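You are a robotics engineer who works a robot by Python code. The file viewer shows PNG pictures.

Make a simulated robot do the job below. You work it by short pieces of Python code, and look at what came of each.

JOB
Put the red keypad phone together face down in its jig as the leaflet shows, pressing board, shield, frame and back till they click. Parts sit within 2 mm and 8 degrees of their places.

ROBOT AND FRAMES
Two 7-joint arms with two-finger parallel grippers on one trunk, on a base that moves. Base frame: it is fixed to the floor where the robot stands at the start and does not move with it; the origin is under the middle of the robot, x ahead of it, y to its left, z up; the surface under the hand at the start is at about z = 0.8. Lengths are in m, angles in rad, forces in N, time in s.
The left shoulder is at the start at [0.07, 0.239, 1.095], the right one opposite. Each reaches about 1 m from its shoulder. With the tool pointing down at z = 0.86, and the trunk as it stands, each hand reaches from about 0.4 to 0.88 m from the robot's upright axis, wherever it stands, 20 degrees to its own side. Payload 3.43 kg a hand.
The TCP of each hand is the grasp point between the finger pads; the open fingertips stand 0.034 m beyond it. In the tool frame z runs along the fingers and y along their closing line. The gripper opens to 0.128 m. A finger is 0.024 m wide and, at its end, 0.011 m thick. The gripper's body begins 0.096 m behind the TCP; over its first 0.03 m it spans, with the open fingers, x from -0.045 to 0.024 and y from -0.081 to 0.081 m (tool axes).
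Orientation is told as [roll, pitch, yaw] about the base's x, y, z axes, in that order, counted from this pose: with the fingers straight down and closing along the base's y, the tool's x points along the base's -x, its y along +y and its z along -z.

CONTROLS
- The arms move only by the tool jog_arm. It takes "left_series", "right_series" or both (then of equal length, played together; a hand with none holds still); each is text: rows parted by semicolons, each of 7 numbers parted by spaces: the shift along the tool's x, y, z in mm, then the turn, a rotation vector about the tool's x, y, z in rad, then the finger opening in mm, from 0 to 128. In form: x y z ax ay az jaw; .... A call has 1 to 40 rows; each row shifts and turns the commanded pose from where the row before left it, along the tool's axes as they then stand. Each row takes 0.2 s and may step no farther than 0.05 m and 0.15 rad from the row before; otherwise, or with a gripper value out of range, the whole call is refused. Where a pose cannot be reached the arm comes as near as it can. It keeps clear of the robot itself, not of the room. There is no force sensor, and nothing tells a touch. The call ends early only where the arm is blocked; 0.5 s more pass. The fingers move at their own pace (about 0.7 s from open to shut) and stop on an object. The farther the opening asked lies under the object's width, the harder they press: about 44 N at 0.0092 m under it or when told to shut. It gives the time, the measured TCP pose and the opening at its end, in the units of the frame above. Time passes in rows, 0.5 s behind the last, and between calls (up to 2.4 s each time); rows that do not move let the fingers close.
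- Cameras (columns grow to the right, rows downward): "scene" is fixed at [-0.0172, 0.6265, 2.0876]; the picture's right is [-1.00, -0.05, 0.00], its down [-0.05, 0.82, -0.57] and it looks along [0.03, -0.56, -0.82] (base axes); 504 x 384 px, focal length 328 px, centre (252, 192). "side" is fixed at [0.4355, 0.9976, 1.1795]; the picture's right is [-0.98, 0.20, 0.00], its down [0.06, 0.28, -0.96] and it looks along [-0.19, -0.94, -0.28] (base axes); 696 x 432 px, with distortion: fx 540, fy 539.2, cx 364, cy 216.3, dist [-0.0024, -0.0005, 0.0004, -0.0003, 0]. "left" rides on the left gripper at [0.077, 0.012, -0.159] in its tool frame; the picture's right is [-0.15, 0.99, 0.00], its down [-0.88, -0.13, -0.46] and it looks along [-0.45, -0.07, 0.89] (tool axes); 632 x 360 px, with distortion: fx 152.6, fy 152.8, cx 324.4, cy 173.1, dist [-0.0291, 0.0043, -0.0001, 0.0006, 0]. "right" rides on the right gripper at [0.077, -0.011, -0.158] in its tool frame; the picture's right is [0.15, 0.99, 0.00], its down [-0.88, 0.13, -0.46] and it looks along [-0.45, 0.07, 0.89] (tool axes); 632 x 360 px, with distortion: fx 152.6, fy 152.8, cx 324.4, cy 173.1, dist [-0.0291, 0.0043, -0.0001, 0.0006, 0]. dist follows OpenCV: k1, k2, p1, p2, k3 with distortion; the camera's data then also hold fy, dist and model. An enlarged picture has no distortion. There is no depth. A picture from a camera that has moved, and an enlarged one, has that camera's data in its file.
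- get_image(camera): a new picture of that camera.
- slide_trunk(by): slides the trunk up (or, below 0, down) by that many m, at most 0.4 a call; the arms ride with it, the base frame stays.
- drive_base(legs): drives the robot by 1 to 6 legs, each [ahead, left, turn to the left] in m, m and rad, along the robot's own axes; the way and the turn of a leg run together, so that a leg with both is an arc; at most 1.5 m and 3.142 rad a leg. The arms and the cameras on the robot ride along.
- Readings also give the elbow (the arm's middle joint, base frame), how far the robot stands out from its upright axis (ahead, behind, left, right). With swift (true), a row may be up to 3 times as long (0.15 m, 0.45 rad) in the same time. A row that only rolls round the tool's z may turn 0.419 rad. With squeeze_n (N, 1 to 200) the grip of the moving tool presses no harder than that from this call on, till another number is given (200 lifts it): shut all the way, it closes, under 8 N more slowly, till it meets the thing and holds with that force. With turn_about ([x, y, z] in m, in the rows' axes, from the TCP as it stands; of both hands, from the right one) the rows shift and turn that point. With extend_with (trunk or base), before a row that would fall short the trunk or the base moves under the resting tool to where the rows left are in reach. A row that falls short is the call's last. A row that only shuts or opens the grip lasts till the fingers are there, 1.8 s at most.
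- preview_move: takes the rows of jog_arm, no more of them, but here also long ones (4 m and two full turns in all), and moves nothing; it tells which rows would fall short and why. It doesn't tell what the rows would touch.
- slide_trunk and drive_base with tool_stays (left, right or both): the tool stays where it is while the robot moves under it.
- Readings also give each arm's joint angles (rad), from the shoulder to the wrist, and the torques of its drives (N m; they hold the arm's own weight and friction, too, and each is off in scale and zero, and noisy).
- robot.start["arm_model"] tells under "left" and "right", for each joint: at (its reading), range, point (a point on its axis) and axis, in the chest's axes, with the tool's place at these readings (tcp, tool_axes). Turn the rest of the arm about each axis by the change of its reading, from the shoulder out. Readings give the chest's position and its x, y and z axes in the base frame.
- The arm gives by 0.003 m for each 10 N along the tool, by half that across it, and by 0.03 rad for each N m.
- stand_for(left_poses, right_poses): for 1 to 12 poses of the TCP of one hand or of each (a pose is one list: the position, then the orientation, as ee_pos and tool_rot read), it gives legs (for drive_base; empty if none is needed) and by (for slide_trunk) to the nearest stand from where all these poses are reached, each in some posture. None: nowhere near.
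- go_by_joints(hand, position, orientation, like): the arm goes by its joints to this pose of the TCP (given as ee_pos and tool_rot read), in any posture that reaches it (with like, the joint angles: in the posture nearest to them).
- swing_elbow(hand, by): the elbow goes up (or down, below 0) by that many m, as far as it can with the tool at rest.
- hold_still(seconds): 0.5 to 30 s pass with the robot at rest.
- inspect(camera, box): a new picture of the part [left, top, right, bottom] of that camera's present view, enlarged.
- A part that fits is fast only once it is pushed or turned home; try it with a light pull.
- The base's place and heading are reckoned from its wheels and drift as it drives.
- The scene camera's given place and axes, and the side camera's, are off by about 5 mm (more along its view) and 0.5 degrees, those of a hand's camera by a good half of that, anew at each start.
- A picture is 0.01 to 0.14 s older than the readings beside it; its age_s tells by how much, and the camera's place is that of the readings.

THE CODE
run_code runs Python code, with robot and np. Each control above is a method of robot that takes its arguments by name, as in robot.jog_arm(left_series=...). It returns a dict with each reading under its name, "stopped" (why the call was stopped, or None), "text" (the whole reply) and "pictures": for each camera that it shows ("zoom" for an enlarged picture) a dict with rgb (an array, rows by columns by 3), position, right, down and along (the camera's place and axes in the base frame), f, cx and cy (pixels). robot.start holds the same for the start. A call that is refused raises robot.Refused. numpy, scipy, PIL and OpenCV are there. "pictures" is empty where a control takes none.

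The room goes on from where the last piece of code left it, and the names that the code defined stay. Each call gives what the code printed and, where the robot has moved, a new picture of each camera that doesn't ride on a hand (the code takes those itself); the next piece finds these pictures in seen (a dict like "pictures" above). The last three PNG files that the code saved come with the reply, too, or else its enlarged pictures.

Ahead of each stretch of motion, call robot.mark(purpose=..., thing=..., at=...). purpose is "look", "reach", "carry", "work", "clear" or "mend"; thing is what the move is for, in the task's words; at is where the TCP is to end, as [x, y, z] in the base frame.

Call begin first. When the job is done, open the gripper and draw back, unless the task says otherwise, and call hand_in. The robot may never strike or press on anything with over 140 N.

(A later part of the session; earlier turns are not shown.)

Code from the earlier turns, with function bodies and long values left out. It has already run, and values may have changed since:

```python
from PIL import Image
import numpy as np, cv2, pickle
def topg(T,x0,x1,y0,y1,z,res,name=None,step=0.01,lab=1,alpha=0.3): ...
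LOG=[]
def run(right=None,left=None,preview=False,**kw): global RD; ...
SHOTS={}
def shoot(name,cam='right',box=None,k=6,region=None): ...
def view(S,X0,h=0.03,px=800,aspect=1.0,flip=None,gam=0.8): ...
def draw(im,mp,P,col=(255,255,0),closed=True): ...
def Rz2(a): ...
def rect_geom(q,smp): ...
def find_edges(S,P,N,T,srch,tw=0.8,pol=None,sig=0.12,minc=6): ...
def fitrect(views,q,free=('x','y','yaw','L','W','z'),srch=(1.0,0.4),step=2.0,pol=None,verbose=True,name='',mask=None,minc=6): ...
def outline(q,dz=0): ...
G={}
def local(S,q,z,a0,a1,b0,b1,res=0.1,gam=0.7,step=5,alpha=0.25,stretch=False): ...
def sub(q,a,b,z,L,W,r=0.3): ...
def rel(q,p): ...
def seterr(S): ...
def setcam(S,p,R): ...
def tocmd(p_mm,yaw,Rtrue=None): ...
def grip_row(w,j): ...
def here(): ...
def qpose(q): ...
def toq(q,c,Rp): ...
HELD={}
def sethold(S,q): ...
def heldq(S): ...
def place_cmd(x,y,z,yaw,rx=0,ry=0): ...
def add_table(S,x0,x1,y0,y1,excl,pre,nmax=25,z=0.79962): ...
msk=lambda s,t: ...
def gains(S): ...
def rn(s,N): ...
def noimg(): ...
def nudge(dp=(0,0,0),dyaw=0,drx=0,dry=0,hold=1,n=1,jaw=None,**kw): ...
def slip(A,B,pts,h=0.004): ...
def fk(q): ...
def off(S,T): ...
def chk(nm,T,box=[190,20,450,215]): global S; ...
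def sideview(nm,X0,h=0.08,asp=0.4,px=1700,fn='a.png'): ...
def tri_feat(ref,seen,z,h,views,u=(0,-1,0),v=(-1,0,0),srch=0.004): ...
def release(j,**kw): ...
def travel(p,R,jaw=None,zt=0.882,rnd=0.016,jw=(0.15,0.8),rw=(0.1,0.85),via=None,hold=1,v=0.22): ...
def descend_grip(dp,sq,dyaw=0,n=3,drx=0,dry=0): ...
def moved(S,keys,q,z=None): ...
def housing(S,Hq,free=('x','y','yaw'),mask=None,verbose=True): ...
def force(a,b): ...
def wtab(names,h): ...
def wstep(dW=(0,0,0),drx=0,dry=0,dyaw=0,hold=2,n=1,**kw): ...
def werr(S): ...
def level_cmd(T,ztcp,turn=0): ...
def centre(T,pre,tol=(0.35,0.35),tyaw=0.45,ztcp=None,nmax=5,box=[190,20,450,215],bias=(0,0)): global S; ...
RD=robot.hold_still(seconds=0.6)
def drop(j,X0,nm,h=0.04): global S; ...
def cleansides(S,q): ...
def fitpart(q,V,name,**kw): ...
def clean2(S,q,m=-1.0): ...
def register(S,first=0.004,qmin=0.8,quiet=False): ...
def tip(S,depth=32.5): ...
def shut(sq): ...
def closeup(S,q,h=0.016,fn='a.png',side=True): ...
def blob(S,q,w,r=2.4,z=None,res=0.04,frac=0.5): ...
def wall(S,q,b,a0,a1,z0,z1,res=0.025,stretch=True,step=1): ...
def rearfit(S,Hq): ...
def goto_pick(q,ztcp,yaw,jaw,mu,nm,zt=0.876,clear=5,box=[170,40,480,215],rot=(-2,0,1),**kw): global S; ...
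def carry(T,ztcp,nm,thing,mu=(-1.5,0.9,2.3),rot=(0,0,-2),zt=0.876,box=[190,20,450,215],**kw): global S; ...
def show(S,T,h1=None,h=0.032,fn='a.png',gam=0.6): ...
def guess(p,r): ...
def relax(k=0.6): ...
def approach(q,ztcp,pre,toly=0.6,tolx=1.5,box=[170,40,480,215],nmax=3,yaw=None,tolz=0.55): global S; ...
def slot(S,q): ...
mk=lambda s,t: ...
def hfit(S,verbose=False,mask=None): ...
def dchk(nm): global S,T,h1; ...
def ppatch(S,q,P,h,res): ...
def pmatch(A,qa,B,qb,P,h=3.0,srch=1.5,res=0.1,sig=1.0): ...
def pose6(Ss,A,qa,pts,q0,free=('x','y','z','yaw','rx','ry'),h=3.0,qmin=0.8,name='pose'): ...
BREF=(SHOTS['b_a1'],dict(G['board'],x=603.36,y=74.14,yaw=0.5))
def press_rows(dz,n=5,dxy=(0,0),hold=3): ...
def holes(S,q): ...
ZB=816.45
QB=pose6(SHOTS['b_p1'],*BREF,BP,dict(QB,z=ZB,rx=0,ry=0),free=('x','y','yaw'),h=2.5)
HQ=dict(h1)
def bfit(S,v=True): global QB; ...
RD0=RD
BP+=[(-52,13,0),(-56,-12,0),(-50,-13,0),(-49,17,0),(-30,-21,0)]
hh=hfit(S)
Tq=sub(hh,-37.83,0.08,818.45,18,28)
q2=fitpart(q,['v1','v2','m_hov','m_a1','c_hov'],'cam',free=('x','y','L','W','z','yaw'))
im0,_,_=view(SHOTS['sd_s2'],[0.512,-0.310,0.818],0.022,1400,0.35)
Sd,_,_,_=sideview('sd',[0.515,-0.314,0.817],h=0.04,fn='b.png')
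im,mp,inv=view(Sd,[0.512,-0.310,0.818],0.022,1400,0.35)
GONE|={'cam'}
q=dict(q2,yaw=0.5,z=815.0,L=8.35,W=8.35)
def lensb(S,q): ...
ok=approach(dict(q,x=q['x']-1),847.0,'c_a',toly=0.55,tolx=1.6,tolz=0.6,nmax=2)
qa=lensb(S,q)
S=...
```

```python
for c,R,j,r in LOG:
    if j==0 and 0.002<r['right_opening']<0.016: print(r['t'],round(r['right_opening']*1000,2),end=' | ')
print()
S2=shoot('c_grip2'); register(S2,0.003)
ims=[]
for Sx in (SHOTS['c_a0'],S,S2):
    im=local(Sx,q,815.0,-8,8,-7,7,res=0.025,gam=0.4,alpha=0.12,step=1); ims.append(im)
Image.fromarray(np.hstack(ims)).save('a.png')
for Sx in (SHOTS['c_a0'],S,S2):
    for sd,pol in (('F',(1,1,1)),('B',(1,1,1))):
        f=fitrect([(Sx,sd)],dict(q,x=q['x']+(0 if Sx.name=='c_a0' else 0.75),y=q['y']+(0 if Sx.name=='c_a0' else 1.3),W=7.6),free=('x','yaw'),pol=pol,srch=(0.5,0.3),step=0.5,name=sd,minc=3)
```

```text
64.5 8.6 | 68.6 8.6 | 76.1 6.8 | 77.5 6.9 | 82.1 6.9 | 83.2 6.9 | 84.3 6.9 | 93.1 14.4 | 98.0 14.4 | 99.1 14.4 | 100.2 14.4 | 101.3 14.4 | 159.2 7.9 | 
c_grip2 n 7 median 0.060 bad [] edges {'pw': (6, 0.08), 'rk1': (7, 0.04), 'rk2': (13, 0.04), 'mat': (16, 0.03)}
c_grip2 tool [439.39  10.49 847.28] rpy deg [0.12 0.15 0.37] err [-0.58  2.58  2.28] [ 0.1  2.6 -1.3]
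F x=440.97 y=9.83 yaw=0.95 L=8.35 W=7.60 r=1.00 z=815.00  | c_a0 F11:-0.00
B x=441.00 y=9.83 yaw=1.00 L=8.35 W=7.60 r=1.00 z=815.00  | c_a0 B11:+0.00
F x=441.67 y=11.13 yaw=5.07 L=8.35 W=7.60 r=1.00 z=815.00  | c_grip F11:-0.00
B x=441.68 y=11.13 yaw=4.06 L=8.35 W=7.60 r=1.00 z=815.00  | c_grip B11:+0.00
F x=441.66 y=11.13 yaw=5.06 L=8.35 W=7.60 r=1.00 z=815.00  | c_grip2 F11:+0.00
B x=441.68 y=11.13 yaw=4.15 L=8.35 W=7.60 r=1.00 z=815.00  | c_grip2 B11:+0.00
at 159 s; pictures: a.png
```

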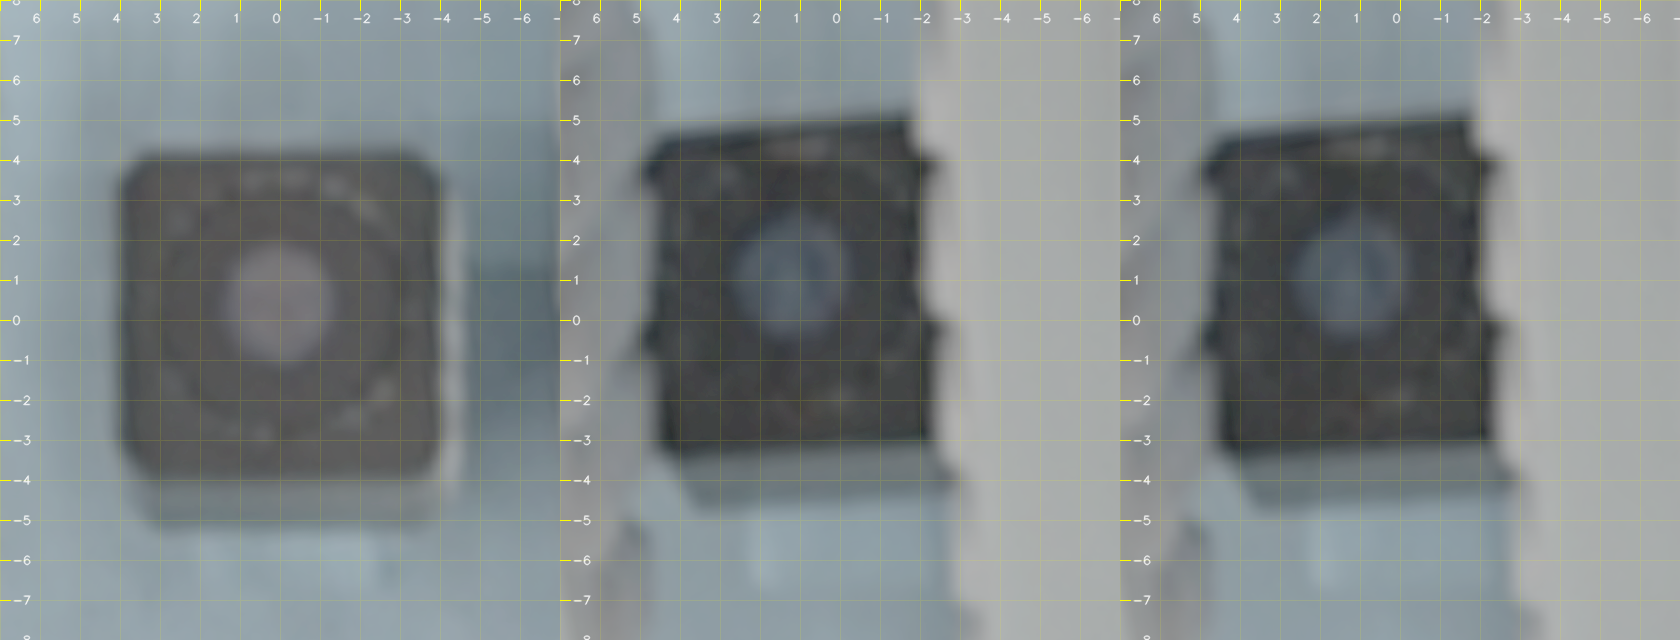

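```python
qg=dict(q,x=440.9,y=10.69,z=817.0,rx=-9.5,ry=0,yaw=0.45); sethold(S,qg); Sg=S
hh=dict(HQ,x=549.93,y=-313.85,yaw=0.6); HQ=hh
QB=dict(QB,x=550.16,y=-313.8,yaw=0.58)
T=sub(QB,48,0.5,ZB+1.2,9.1,9.1)
carry(T,854.3,'c_h1','camera module',mu=(-0.8,1.5,2.1),box=[180,10,460,215])
bfit(S); h1=hfit(S); T=sub(QB,48,0.5,ZB+1.2,9.1,9.1)
off(S,T); print(slip(Sg,S,[(0,0,0.6)],h=0.0025)); show(S,sub(QB,48,0,ZB+1.2,9.1,9.1),h1,h=0.025)
```

```text
in hand [-1.59  0.13 30.29] [-9.62 -0.15  0.08]
t=162.9 n=18 cmd [ 597.36 -314.46  852.2 ] read-cmd [-2.36  0.96  2.3 ] rot [ 1.  -2.  -3.7] open 7.3 stopped None
c_h1 n 18 median 0.054 bad [] edges {'jig': (43, 0.04), 'rb': (18, 0.03), 'rd2': (5, 0.01), 'mat': (11, 0.03)}
c_h1 tool [ 596.13 -314.11  854.09] rpy deg [ 0.18 -0.18  0.42] err [-1.22  0.34  1.89] [ 3.2 -3.1 -3.3]
   board 14 rms 0.060 x=549.67 y=-313.49 z=816.45 yaw=0.47 rx=0.00 ry=0.00
   housing 549.81 (549.80) -313.97 yaw 0.49
   offset a 0.15 b -1.28 z 823.81 yaw 0.03 tilt -9.44 -0.33
[[-0.03, 0.09, 0.81]]
at 163 s; pictures: scene, side, a.png
```

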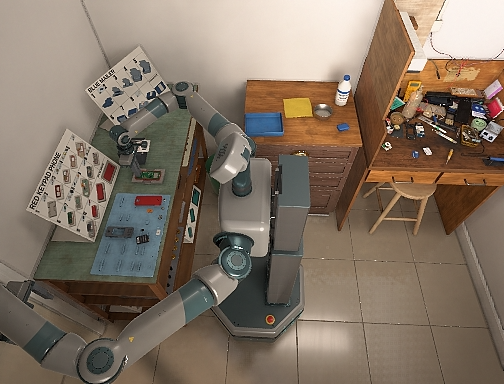

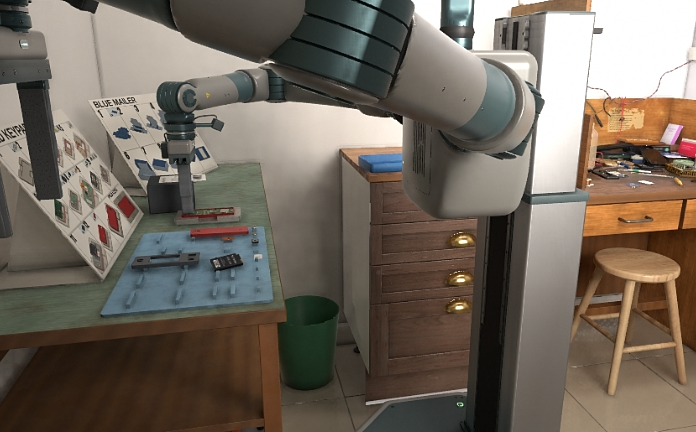

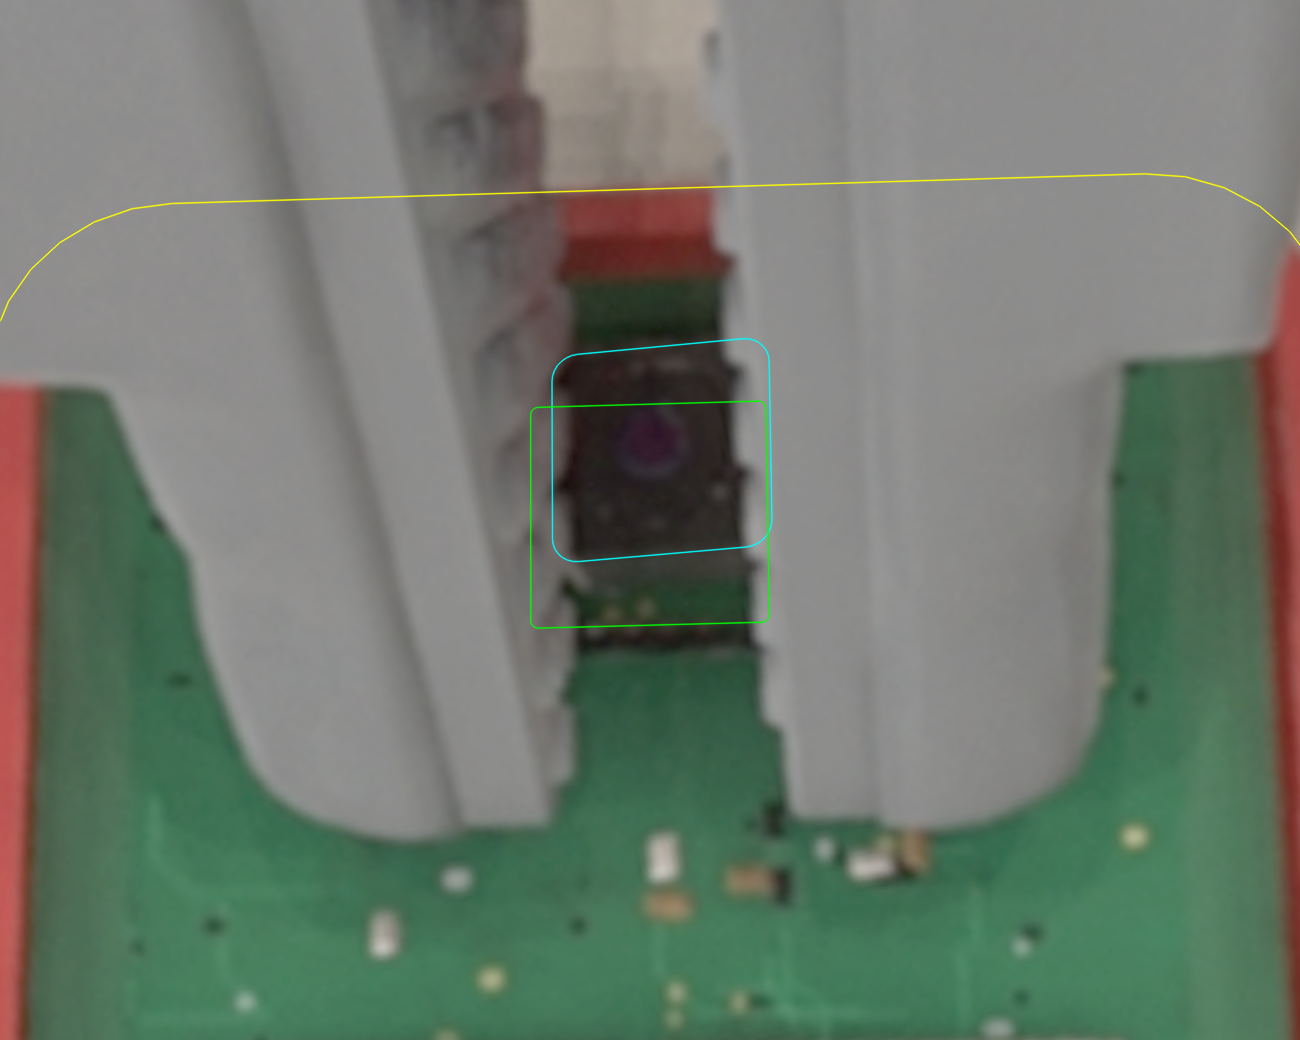

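```python
for nm in ['b_rel','s_h1','s_rel','c_h1']:
    Sx=SHOTS[nm]; hh=hfit(Sx); qq=pose6(Sx,*BREF,BP,dict(QB,z=817),h=2.5,name=nm); print('    ',rel(hh,qq))
    qq=pose6(Sx,*BREF,BP,dict(QB,z=817,rx=0,ry=0),free=('x','y','z','yaw'),h=2.5,name=nm); print('    ',rel(hh,qq))
Sd,im,mp,_=sideview('sd',[0.55,-0.314,0.817],h=0.08,fn='b.png')
im0,_,_=view(SHOTS['sd_b1'],[0.55,-0.314,0.817],0.08,1700,0.25); im,mp,_=view(Sd,[0.55,-0.314,0.817],0.08,1700,0.25)
Image.fromarray(np.vstack([im0,im])).save('b.png')
Image.fromarray(local(S,h1,ZB,-25,62,-28,28,res=0.07,alpha=0.12)).save('a.png')
```

```text
housing 549.89 (549.93) -314.27 yaw 0.69
b_rel 23 rms 0.055 x=550.29 y=-314.58 z=817.57 yaw=0.65 rx=0.19 ry=-0.03
     [  0.37  -0.32  -1.28  -0.04 116.91  47.07]
b_rel 23 rms 0.055 x=550.28 y=-314.58 z=817.60 yaw=0.65 rx=0.00 ry=0.00
     [  0.36  -0.32  -1.25  -0.04 116.91  47.07]
   housing 549.93 (549.96) -314.19 yaw 0.61
s_h1 15 rms 0.068 x=550.09 y=-314.13 z=816.64 yaw=0.64 rx=0.01 ry=0.16
     [  0.14   0.06  -2.21   0.03 116.91  47.07]
s_h1 15 rms 0.068 x=550.23 y=-314.12 z=816.37 yaw=0.64 rx=0.00 ry=0.00
     [  0.29   0.07  -2.48   0.02 116.91  47.07]
   housing 549.93 (549.86) -313.96 yaw 0.51
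s_rel 18 rms 0.057 x=550.01 y=-313.89 z=816.70 yaw=0.43 rx=0.08 ry=0.09
     [  0.12   0.07  -2.15  -0.08 116.91  47.07]
s_rel 18 rms 0.058 x=550.08 y=-313.88 z=816.56 yaw=0.42 rx=0.00 ry=0.00
     [  0.19   0.08  -2.29  -0.08 116.91  47.07]
   housing 549.81 (549.80) -313.97 yaw 0.49
c_h1 14 rms 0.046 x=549.70 y=-313.48 z=816.26 yaw=0.47 rx=-0.37 ry=0.26
     [ -0.1    0.5   -2.59  -0.02 116.91  47.07]
c_h1 14 rms 0.050 x=549.70 y=-313.48 z=816.20 yaw=0.47 rx=0.00 ry=0.00
     [ -0.11   0.5   -2.65  -0.03 116.91  47.07]
at 163 s; pictures: b.png, a.png
```

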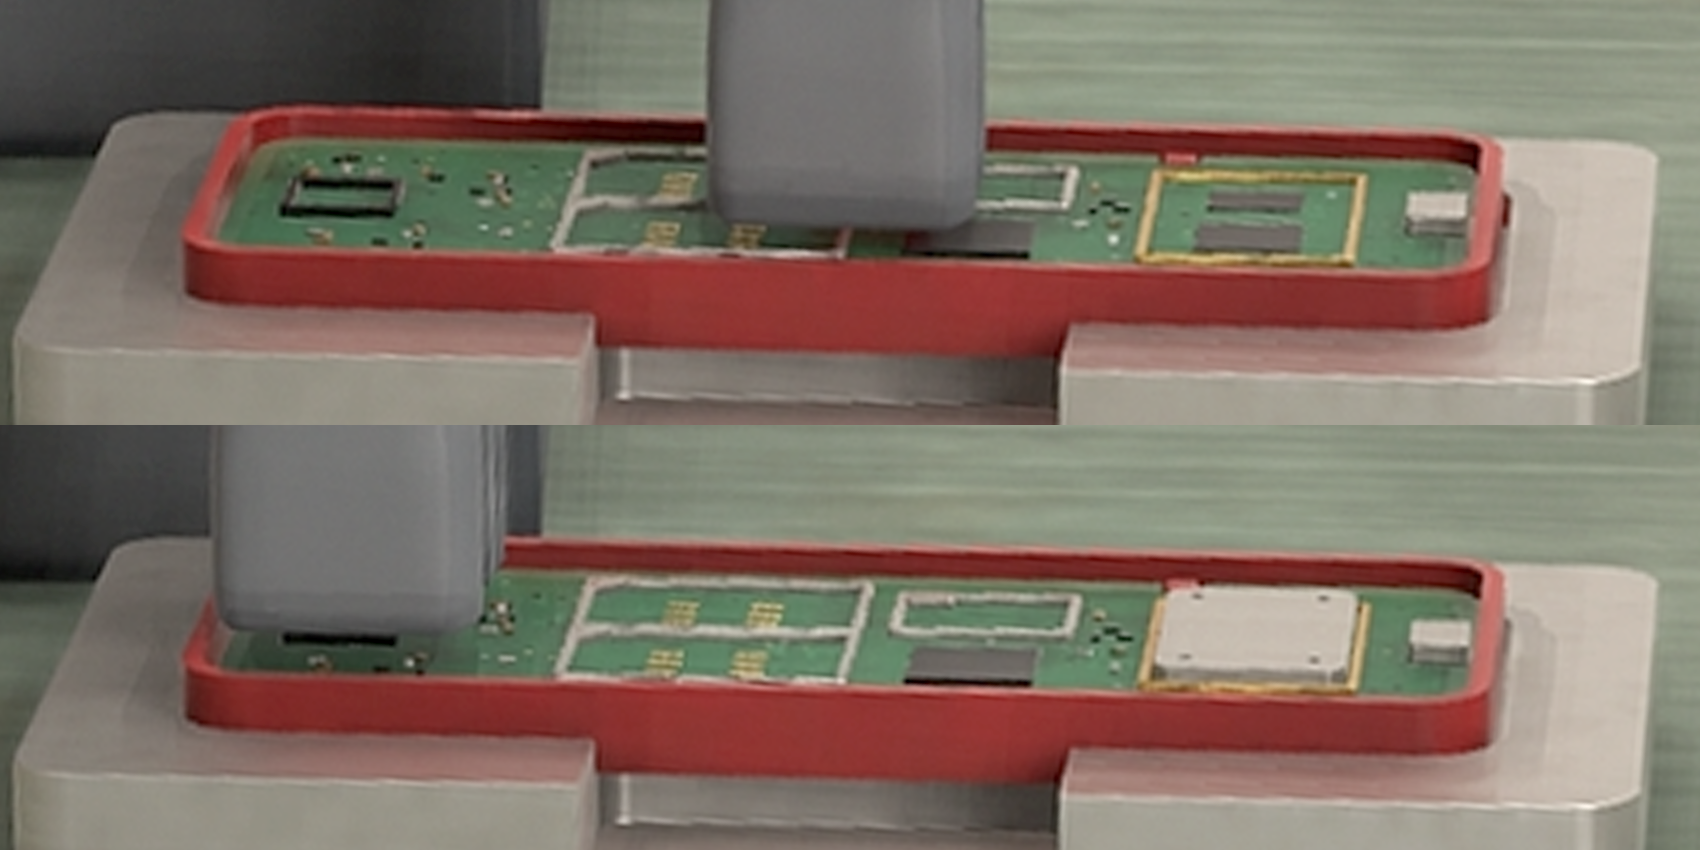

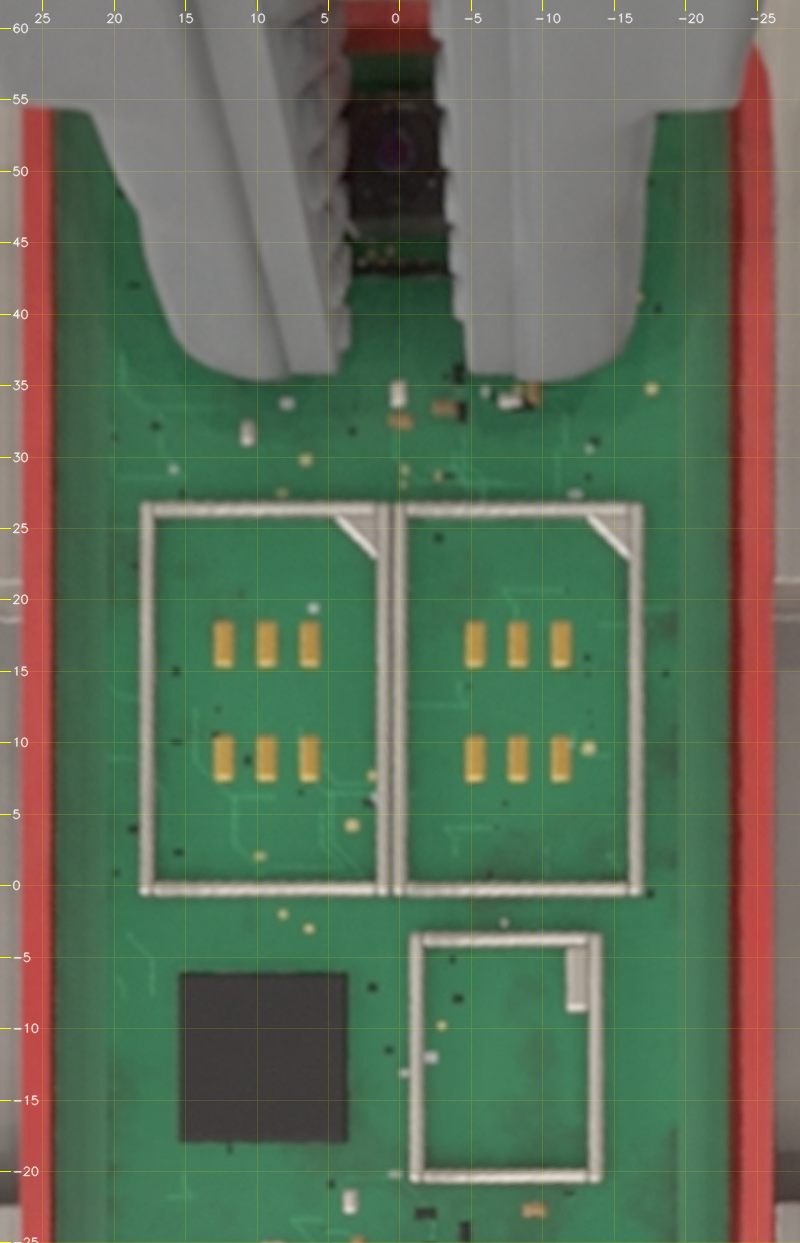

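```python
HQ=dict(h1); HELD['c'][1]+=0.00006
def bchk(nm,a,b,box=[180,10,460,215]):
    global S,T
    S=shoot(nm,box=box); register(S,0.0025); bfit(S); T=sub(QB,a,b,ZB+1,9.1,9.1); return off(S,T)
nudge((0,0.85,-0.6),hold=4); bchk('c_h2',48,0.5); noimg()
```

```text
t=164.0 n=5 cmd [ 597.36 -313.61  851.6 ] read-cmd [-1.16  0.71  0.7 ] rot [ 1.  -1.  -3.7] open 7.3 stopped None
c_h2 n 18 median 0.080 bad [] edges {'jig': (43, 0.04), 'rb': (18, 0.03), 'rd2': (5, 0.02), 'mat': (11, 0.01)}
c_h2 tool [ 595.93 -313.05  853.13] rpy deg [ 0.18 -0.15  0.42] err [-1.43  0.56  1.53] [ 3.2 -2.5 -3.4]
   board 15 rms 0.068 x=549.69 y=-313.51 z=816.45 yaw=0.46 rx=0.00 ry=0.00
   offset a -0.09 b -0.12 z 822.84 yaw 0.04 tilt -9.45 -0.30
at 164 s; pictures: scene, side, _.png
```

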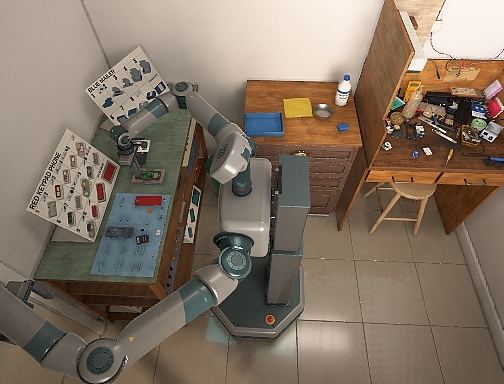

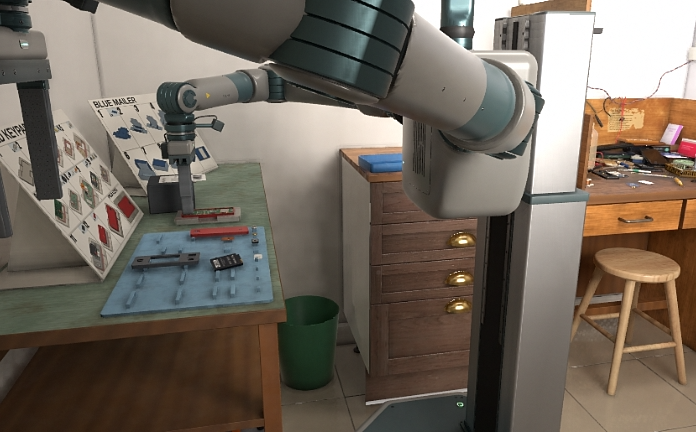

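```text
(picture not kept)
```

```python
robot.mark(purpose='clear',thing='camera module',at=[0.596,-0.313,0.853])
drop(15,[T['x']/1000,T['y']/1000,0.818],'c_rel',h=0.018)
bfit(S); Tq=sub(QB,48,0,ZB+3.65,8.35,8.35,1)
print(rel(Tq,lensb(S,Tq)))
for sd in 'FBL': print(rel(Tq,fitrect([(S,sd)],Tq,free=('y' if sd=='L' else 'x','yaw'),srch=(0.6,0.3),step=0.5,name=sd,minc=3,verbose=False)))
```

```text
t=164.6 n=1 cmd [ 597.36 -313.61  851.6 ] read-cmd [-1.16  0.81  0.7 ] rot [ 1.  -1.  -3.7] open 15.5 stopped None
c_rel n 15 median 0.062 bad [] edges {'jig': (44, 0.02), 'rb': (18, 0.03), 'mat': (10, 0.02)}
c_rel tool [ 595.88 -313.02  853.26] rpy deg [ 0.2  -0.11  0.43] err [-1.48  0.59  1.66] [ 3.4 -1.9 -3.3]
   board 14 rms 0.068 x=549.66 y=-313.49 z=816.45 yaw=0.38 rx=0.00 ry=0.00
[ 0.42 -0.48  0.    0.    8.35  8.35]
[ 0.43 -0.    0.    0.6   8.35  8.35]
[-0.03  0.    0.   -0.06  8.35  8.35]
[0.   0.4  0.   0.84 8.35 8.35]
at 165 s; pictures: scene, side, a.png, b.png
```

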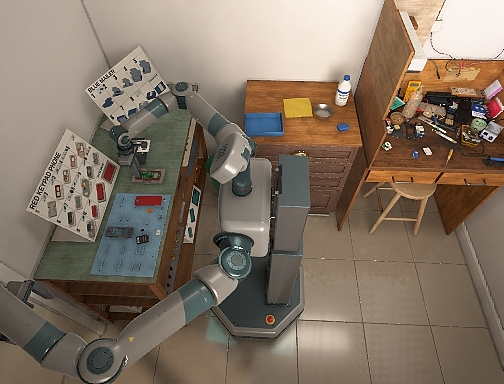

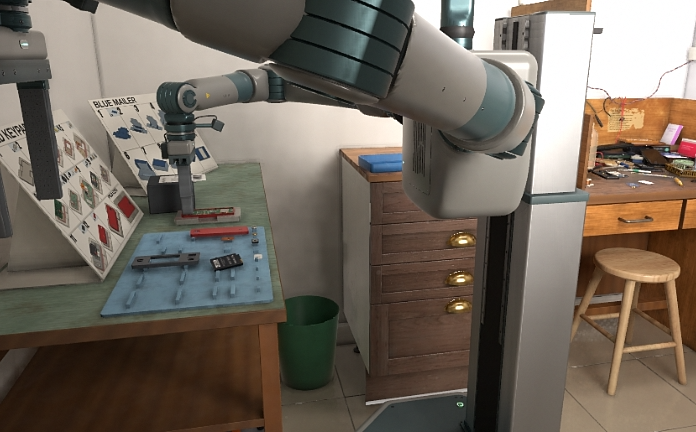

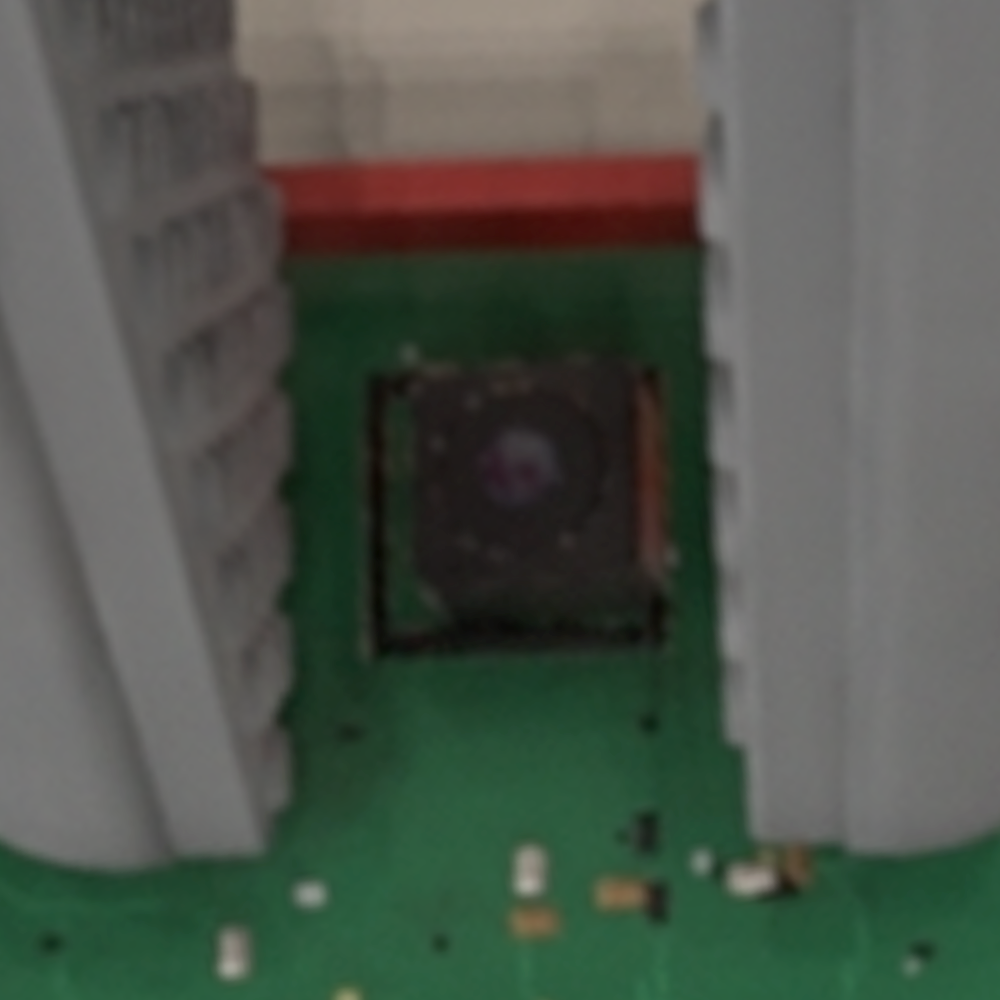

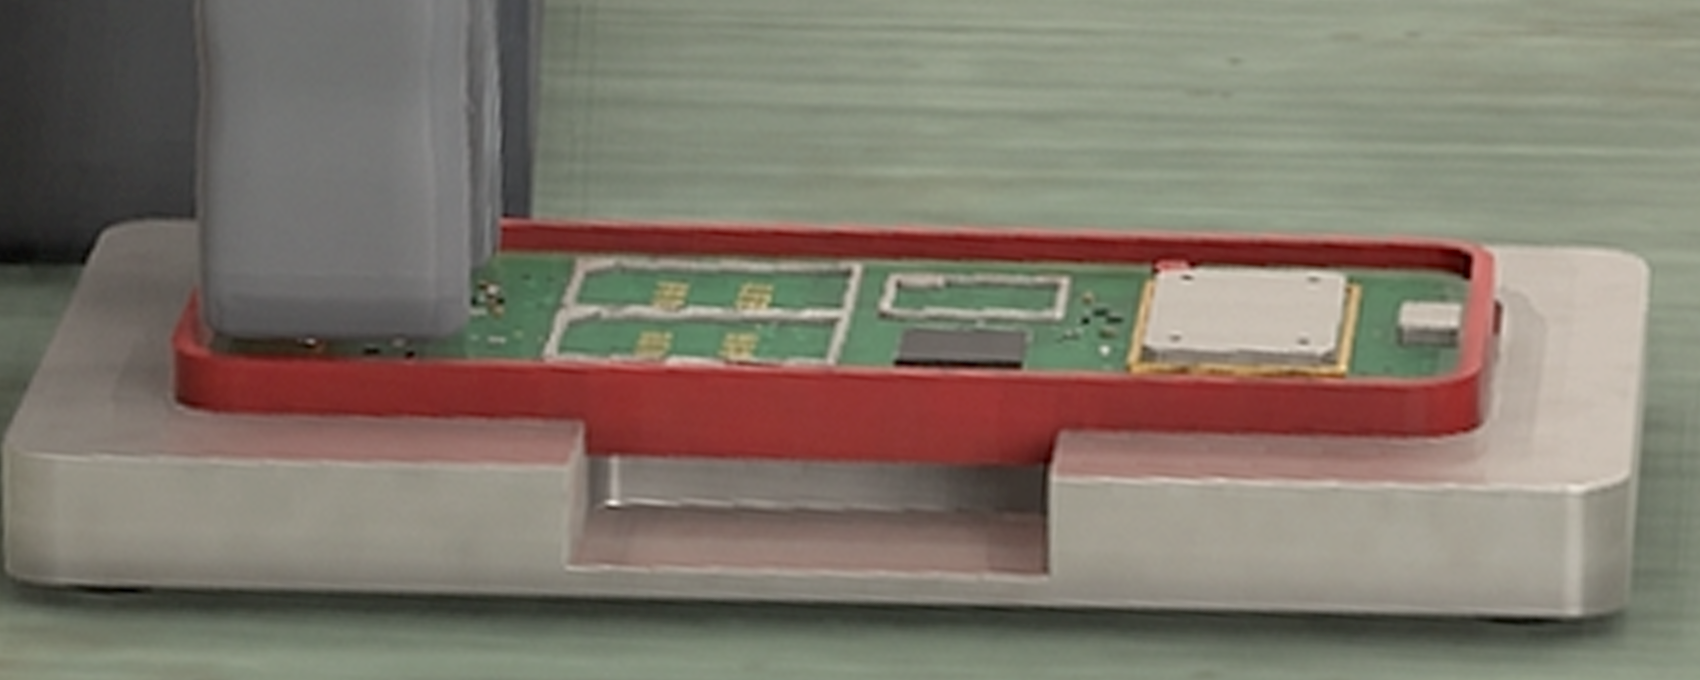

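```python
Tq=sub(QB,48,0,ZB+1.2,8.35,8.35,1)
a=local(S,Tq,ZB+1.2,-8,8,-8,8,res=0.02,gam=0.4,alpha=0.12,step=1)
b=local(SHOTS['b_rel'],sub(dict(QB,x=550.28,y=-314.58,yaw=0.65),48,0,817.6+1.2,9,9),817.6+1.2,-8,8,-8,8,res=0.02,gam=0.4,alpha=0.12,step=1)
Image.fromarray(np.hstack([a,b])).save('a.png')
Sc=shoot('sc','scene',region=[[0.57,-0.33,0.82],[0.62,-0.29,0.82]]); print(len(Sc.T))
print(np.round(S.t*1000,1),Tq)
```

```text
1
[ 518.2 -323.1 1020.1] {'x': np.float64(597.6546921765258), 'y': np.float64(-313.17157578485217), 'yaw': 0.3772861214679467, 'z': 817.6500000000001, 'L': 8.35, 'W': 8.35, 'r': 1}
at 165 s; pictures: a.png
```

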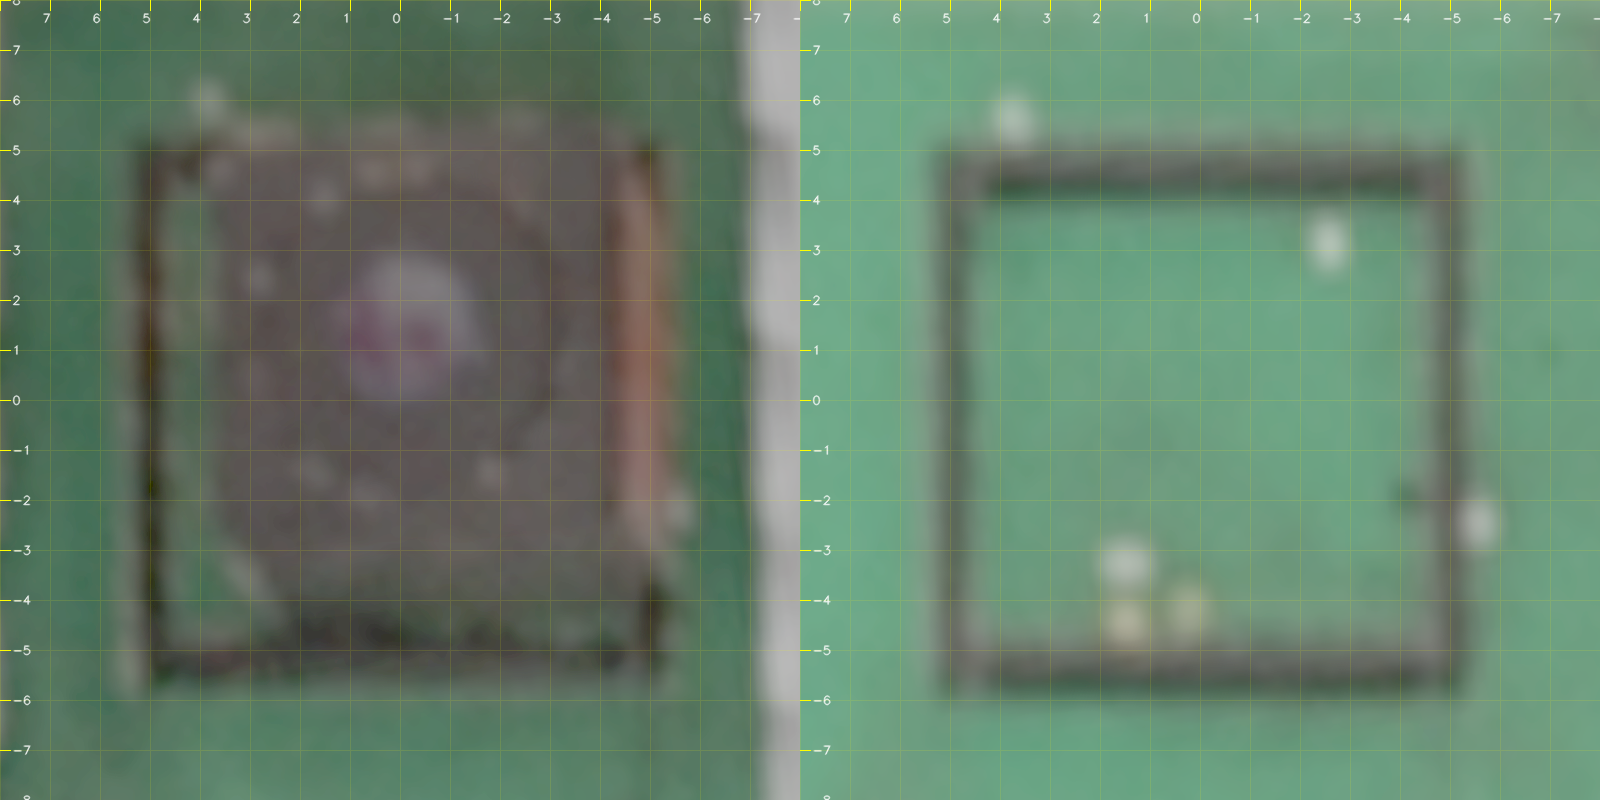

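```python
robot.mark(purpose='mend',thing='camera module',at=[0.596,-0.313,0.853])
release(8.3,squeeze_n=1)
S=shoot('c_m1',box=[180,10,460,215]); register(S,0.002)
a=local(S,Tq,ZB+1.2,-8,8,-8,8,res=0.02,gam=0.4,alpha=0.12,step=1)
Image.fromarray(a).save('a.png')
```

```text
t=165.4 n=1 cmd [ 597.36 -313.61  851.6 ] read-cmd [-1.16  0.91  0.9 ] rot [ 1.   1.  -3.7] open 7.8 stopped None
c_m1 n 18 median 0.058 bad [] edges {'jig': (43, 0.04), 'rb': (18, 0.01), 'rd2': (5, 0.03), 'mat': (11, 0.02)}
c_m1 tool [ 595.87 -312.93  853.34] rpy deg [ 0.15 -0.03  0.43] err [-1.49  0.68  1.74] [ 2.7 -0.6 -3.3]
at 165 s; pictures: scene, side, a.png
```

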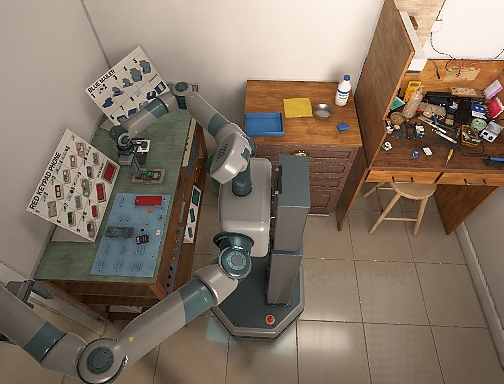

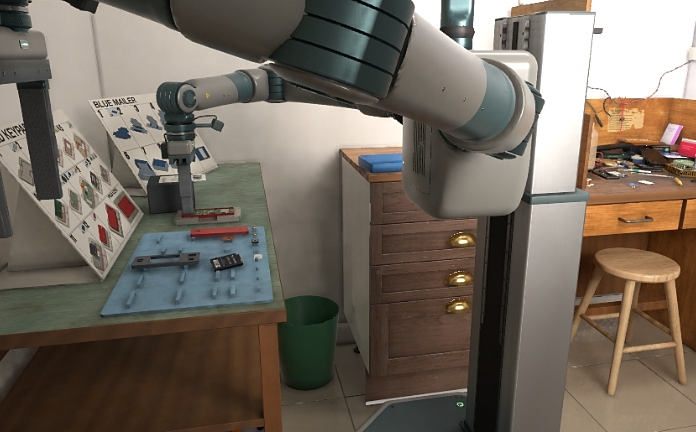

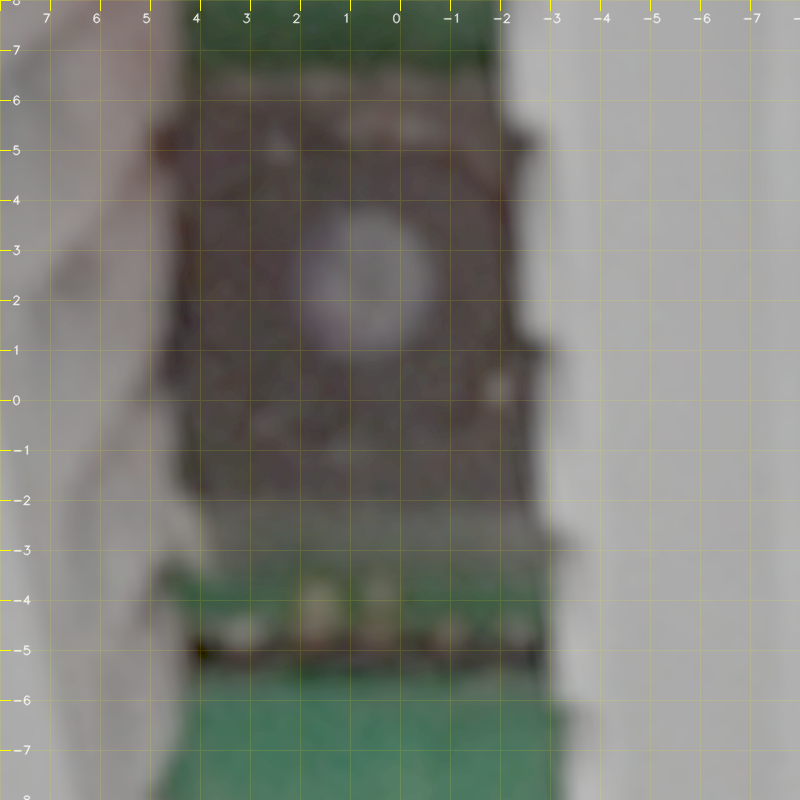

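```python
release(15)
S=shoot('c_m2',box=[180,10,460,215]); register(S,0.002); bfit(S); Tq=sub(QB,48,0,ZB+1.2,8.35,8.35,1)
a=local(S,Tq,ZB+1.2,-8,8,-8,8,res=0.02,gam=0.4,alpha=0.12,step=1)
Image.fromarray(a).save('a.png')
```

```text
t=165.9 n=1 cmd [ 597.36 -313.61  851.6 ] read-cmd [-1.16  0.91  1.  ] rot [ 1.   3.  -3.7] open 15.1 stopped None
c_m2 n 18 median 0.060 bad [] edges {'jig': (44, 0.04), 'rb': (18, 0.03), 'rd2': (5, 0.01), 'mat': (11, 0.01)}
c_m2 tool [ 595.86 -312.86  853.46] rpy deg [0.14 0.05 0.43] err [-1.5   0.75  1.86] [ 2.4  1.  -3.1]
   board 14 rms 0.061 x=549.69 y=-313.43 z=816.45 yaw=0.54 rx=0.00 ry=0.00
at 166 s; pictures: scene, side, a.png
```

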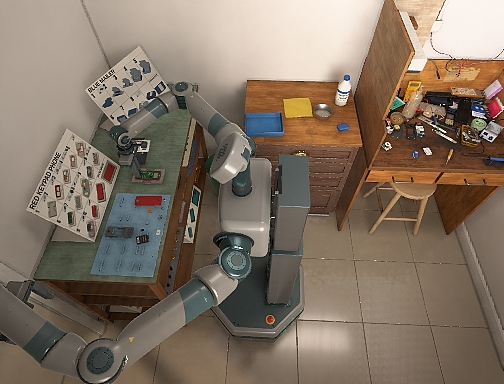

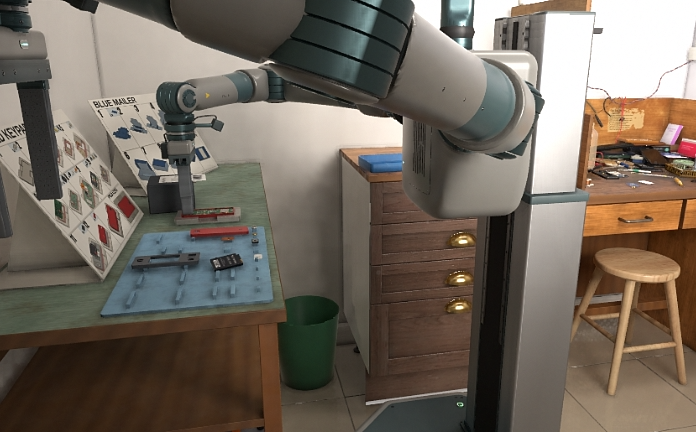

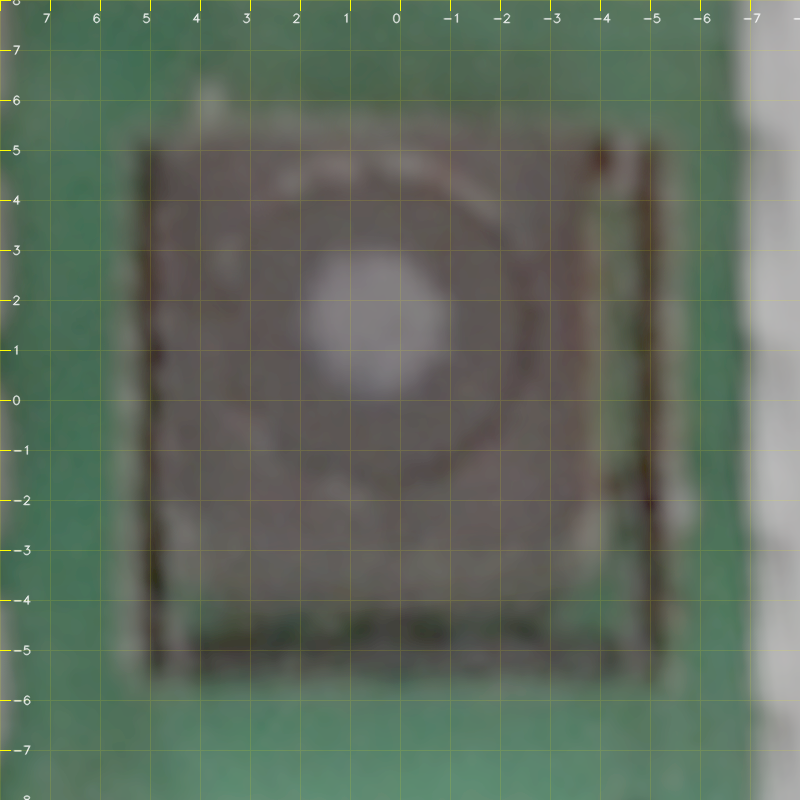

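```python
am=robot.start['arm_model']['right']
print(am if not isinstance(am,dict) else {k:(v if k!='joints' else [j['range'] for j in v]) for k,v in am.items()})
for nm in ['d_a1','s_a0','c_a0','b_a1','c_m2']: print(nm,SHOTS[nm].rd['right_joint angles'] if hasattr(SHOTS[nm],'rd') else None)
print(RD['right_joint angles'])
q=dict(x=510.6,y=-19,yaw=6.5,L=15,W=11,r=0.8,z=805.3)
mk=lambda s,t: not(s=='L' and t<-1.0) and not (s=='B' and t<-2.5)
V=['v1','v2','v3','d_hov','s_hov']
q=fitrect([(v,cleansides(SHOTS[v],q)) for v in V],q,name='sd',step=0.8,srch=(1.0,0.35),mask=mk,pol=(1,1,1)); G['sd']=q
ims=[]
for v in V+['side1']:
    im,mp,inv=view(SHOTS[v],[q['x']/1000,q['y']/1000,0.8053],0.018,560,0.9); draw(im,mp,outline(q)); ims.append(im)
Image.fromarray(np.vstack([np.hstack(ims[:3]),np.hstack(ims[3:])])).save('a.png')
topg(SHOTS['v2'],0.42,0.56,-0.085,0.055,0.8112,0.00012,'b.png');
```

```text
{'at': [1.88548, 0.82955, -1.17583, 2.0286, -1.06413, 2.00905, -1.78408], 'range': [[-1.15192, 2.96706], [-0.40143, 2.56563], [-2.56563, 2.56563], [0.03491, 2.51327], [-2.86234, 2.86234], [-2.00713, 2.00713], [-3.00197, 3.00197]], 'point': [[0.0652, -0.1624, 0.0008], [0.0652, -0.2386, 0.0008], [0.1476, -0.3334, 0.0281], [0.357, -0.5342, 0.1107], [0.4037, -0.4514, 0.171], [0.4468, -0.2487, 0.2683], [0.4472, -0.2488, 0.2133]], 'axis': [[0.0, -1.0, 0.0008], [0.3136, -0.0007, -0.9495], [0.6412, -0.7374, 0.2123], [-0.5589, -0.2592, 0.7877], [0.1883, 0.8854, 0.425], [-0.9773, 0.2117, -0.0079], [0.0078, -0.001, -1.0]], 'slides': [False, False, False, False, False, False, False], 'tcp': [0.4486, -0.249, 0.0323], 'tool_axes': [[-1.0, 0.0, -0.0078], [0.0, 1.0, -0.001], [0.0078, -0.001, -1.0]]}
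d_a1 [1.637, 0.536, -1.696, 1.955, -1.555, 1.463, -1.909]
s_a0 [1.644, 0.447, -1.682, 2.049, -1.55, 1.466, -1.552]
c_a0 [1.639, 0.274, -1.679, 2.114, -1.564, 1.457, -1.312]
b_a1 [1.613, 0.101, -1.665, 1.477, -1.524, 1.482, -1.78]
c_m2 [1.637, 0.908, -1.676, 1.815, -1.543, 1.51, -2.244]
[1.637, 0.908, -1.676, 1.815, -1.543, 1.51, -2.244]
sd x=510.78 y=-19.55 yaw=7.31 L=14.83 W=10.74 r=0.80 z=805.16  | v1 F11:-0.16 L5:-0.02 | v2 F11:+0.02 R16:-0.00 | v3 B9:+0.01 R16:+0.00 | d_hov F11:+0.02 L5:+0.02 | s_hov F2:-0.08
at 166 s; pictures: a.png, b.png
```

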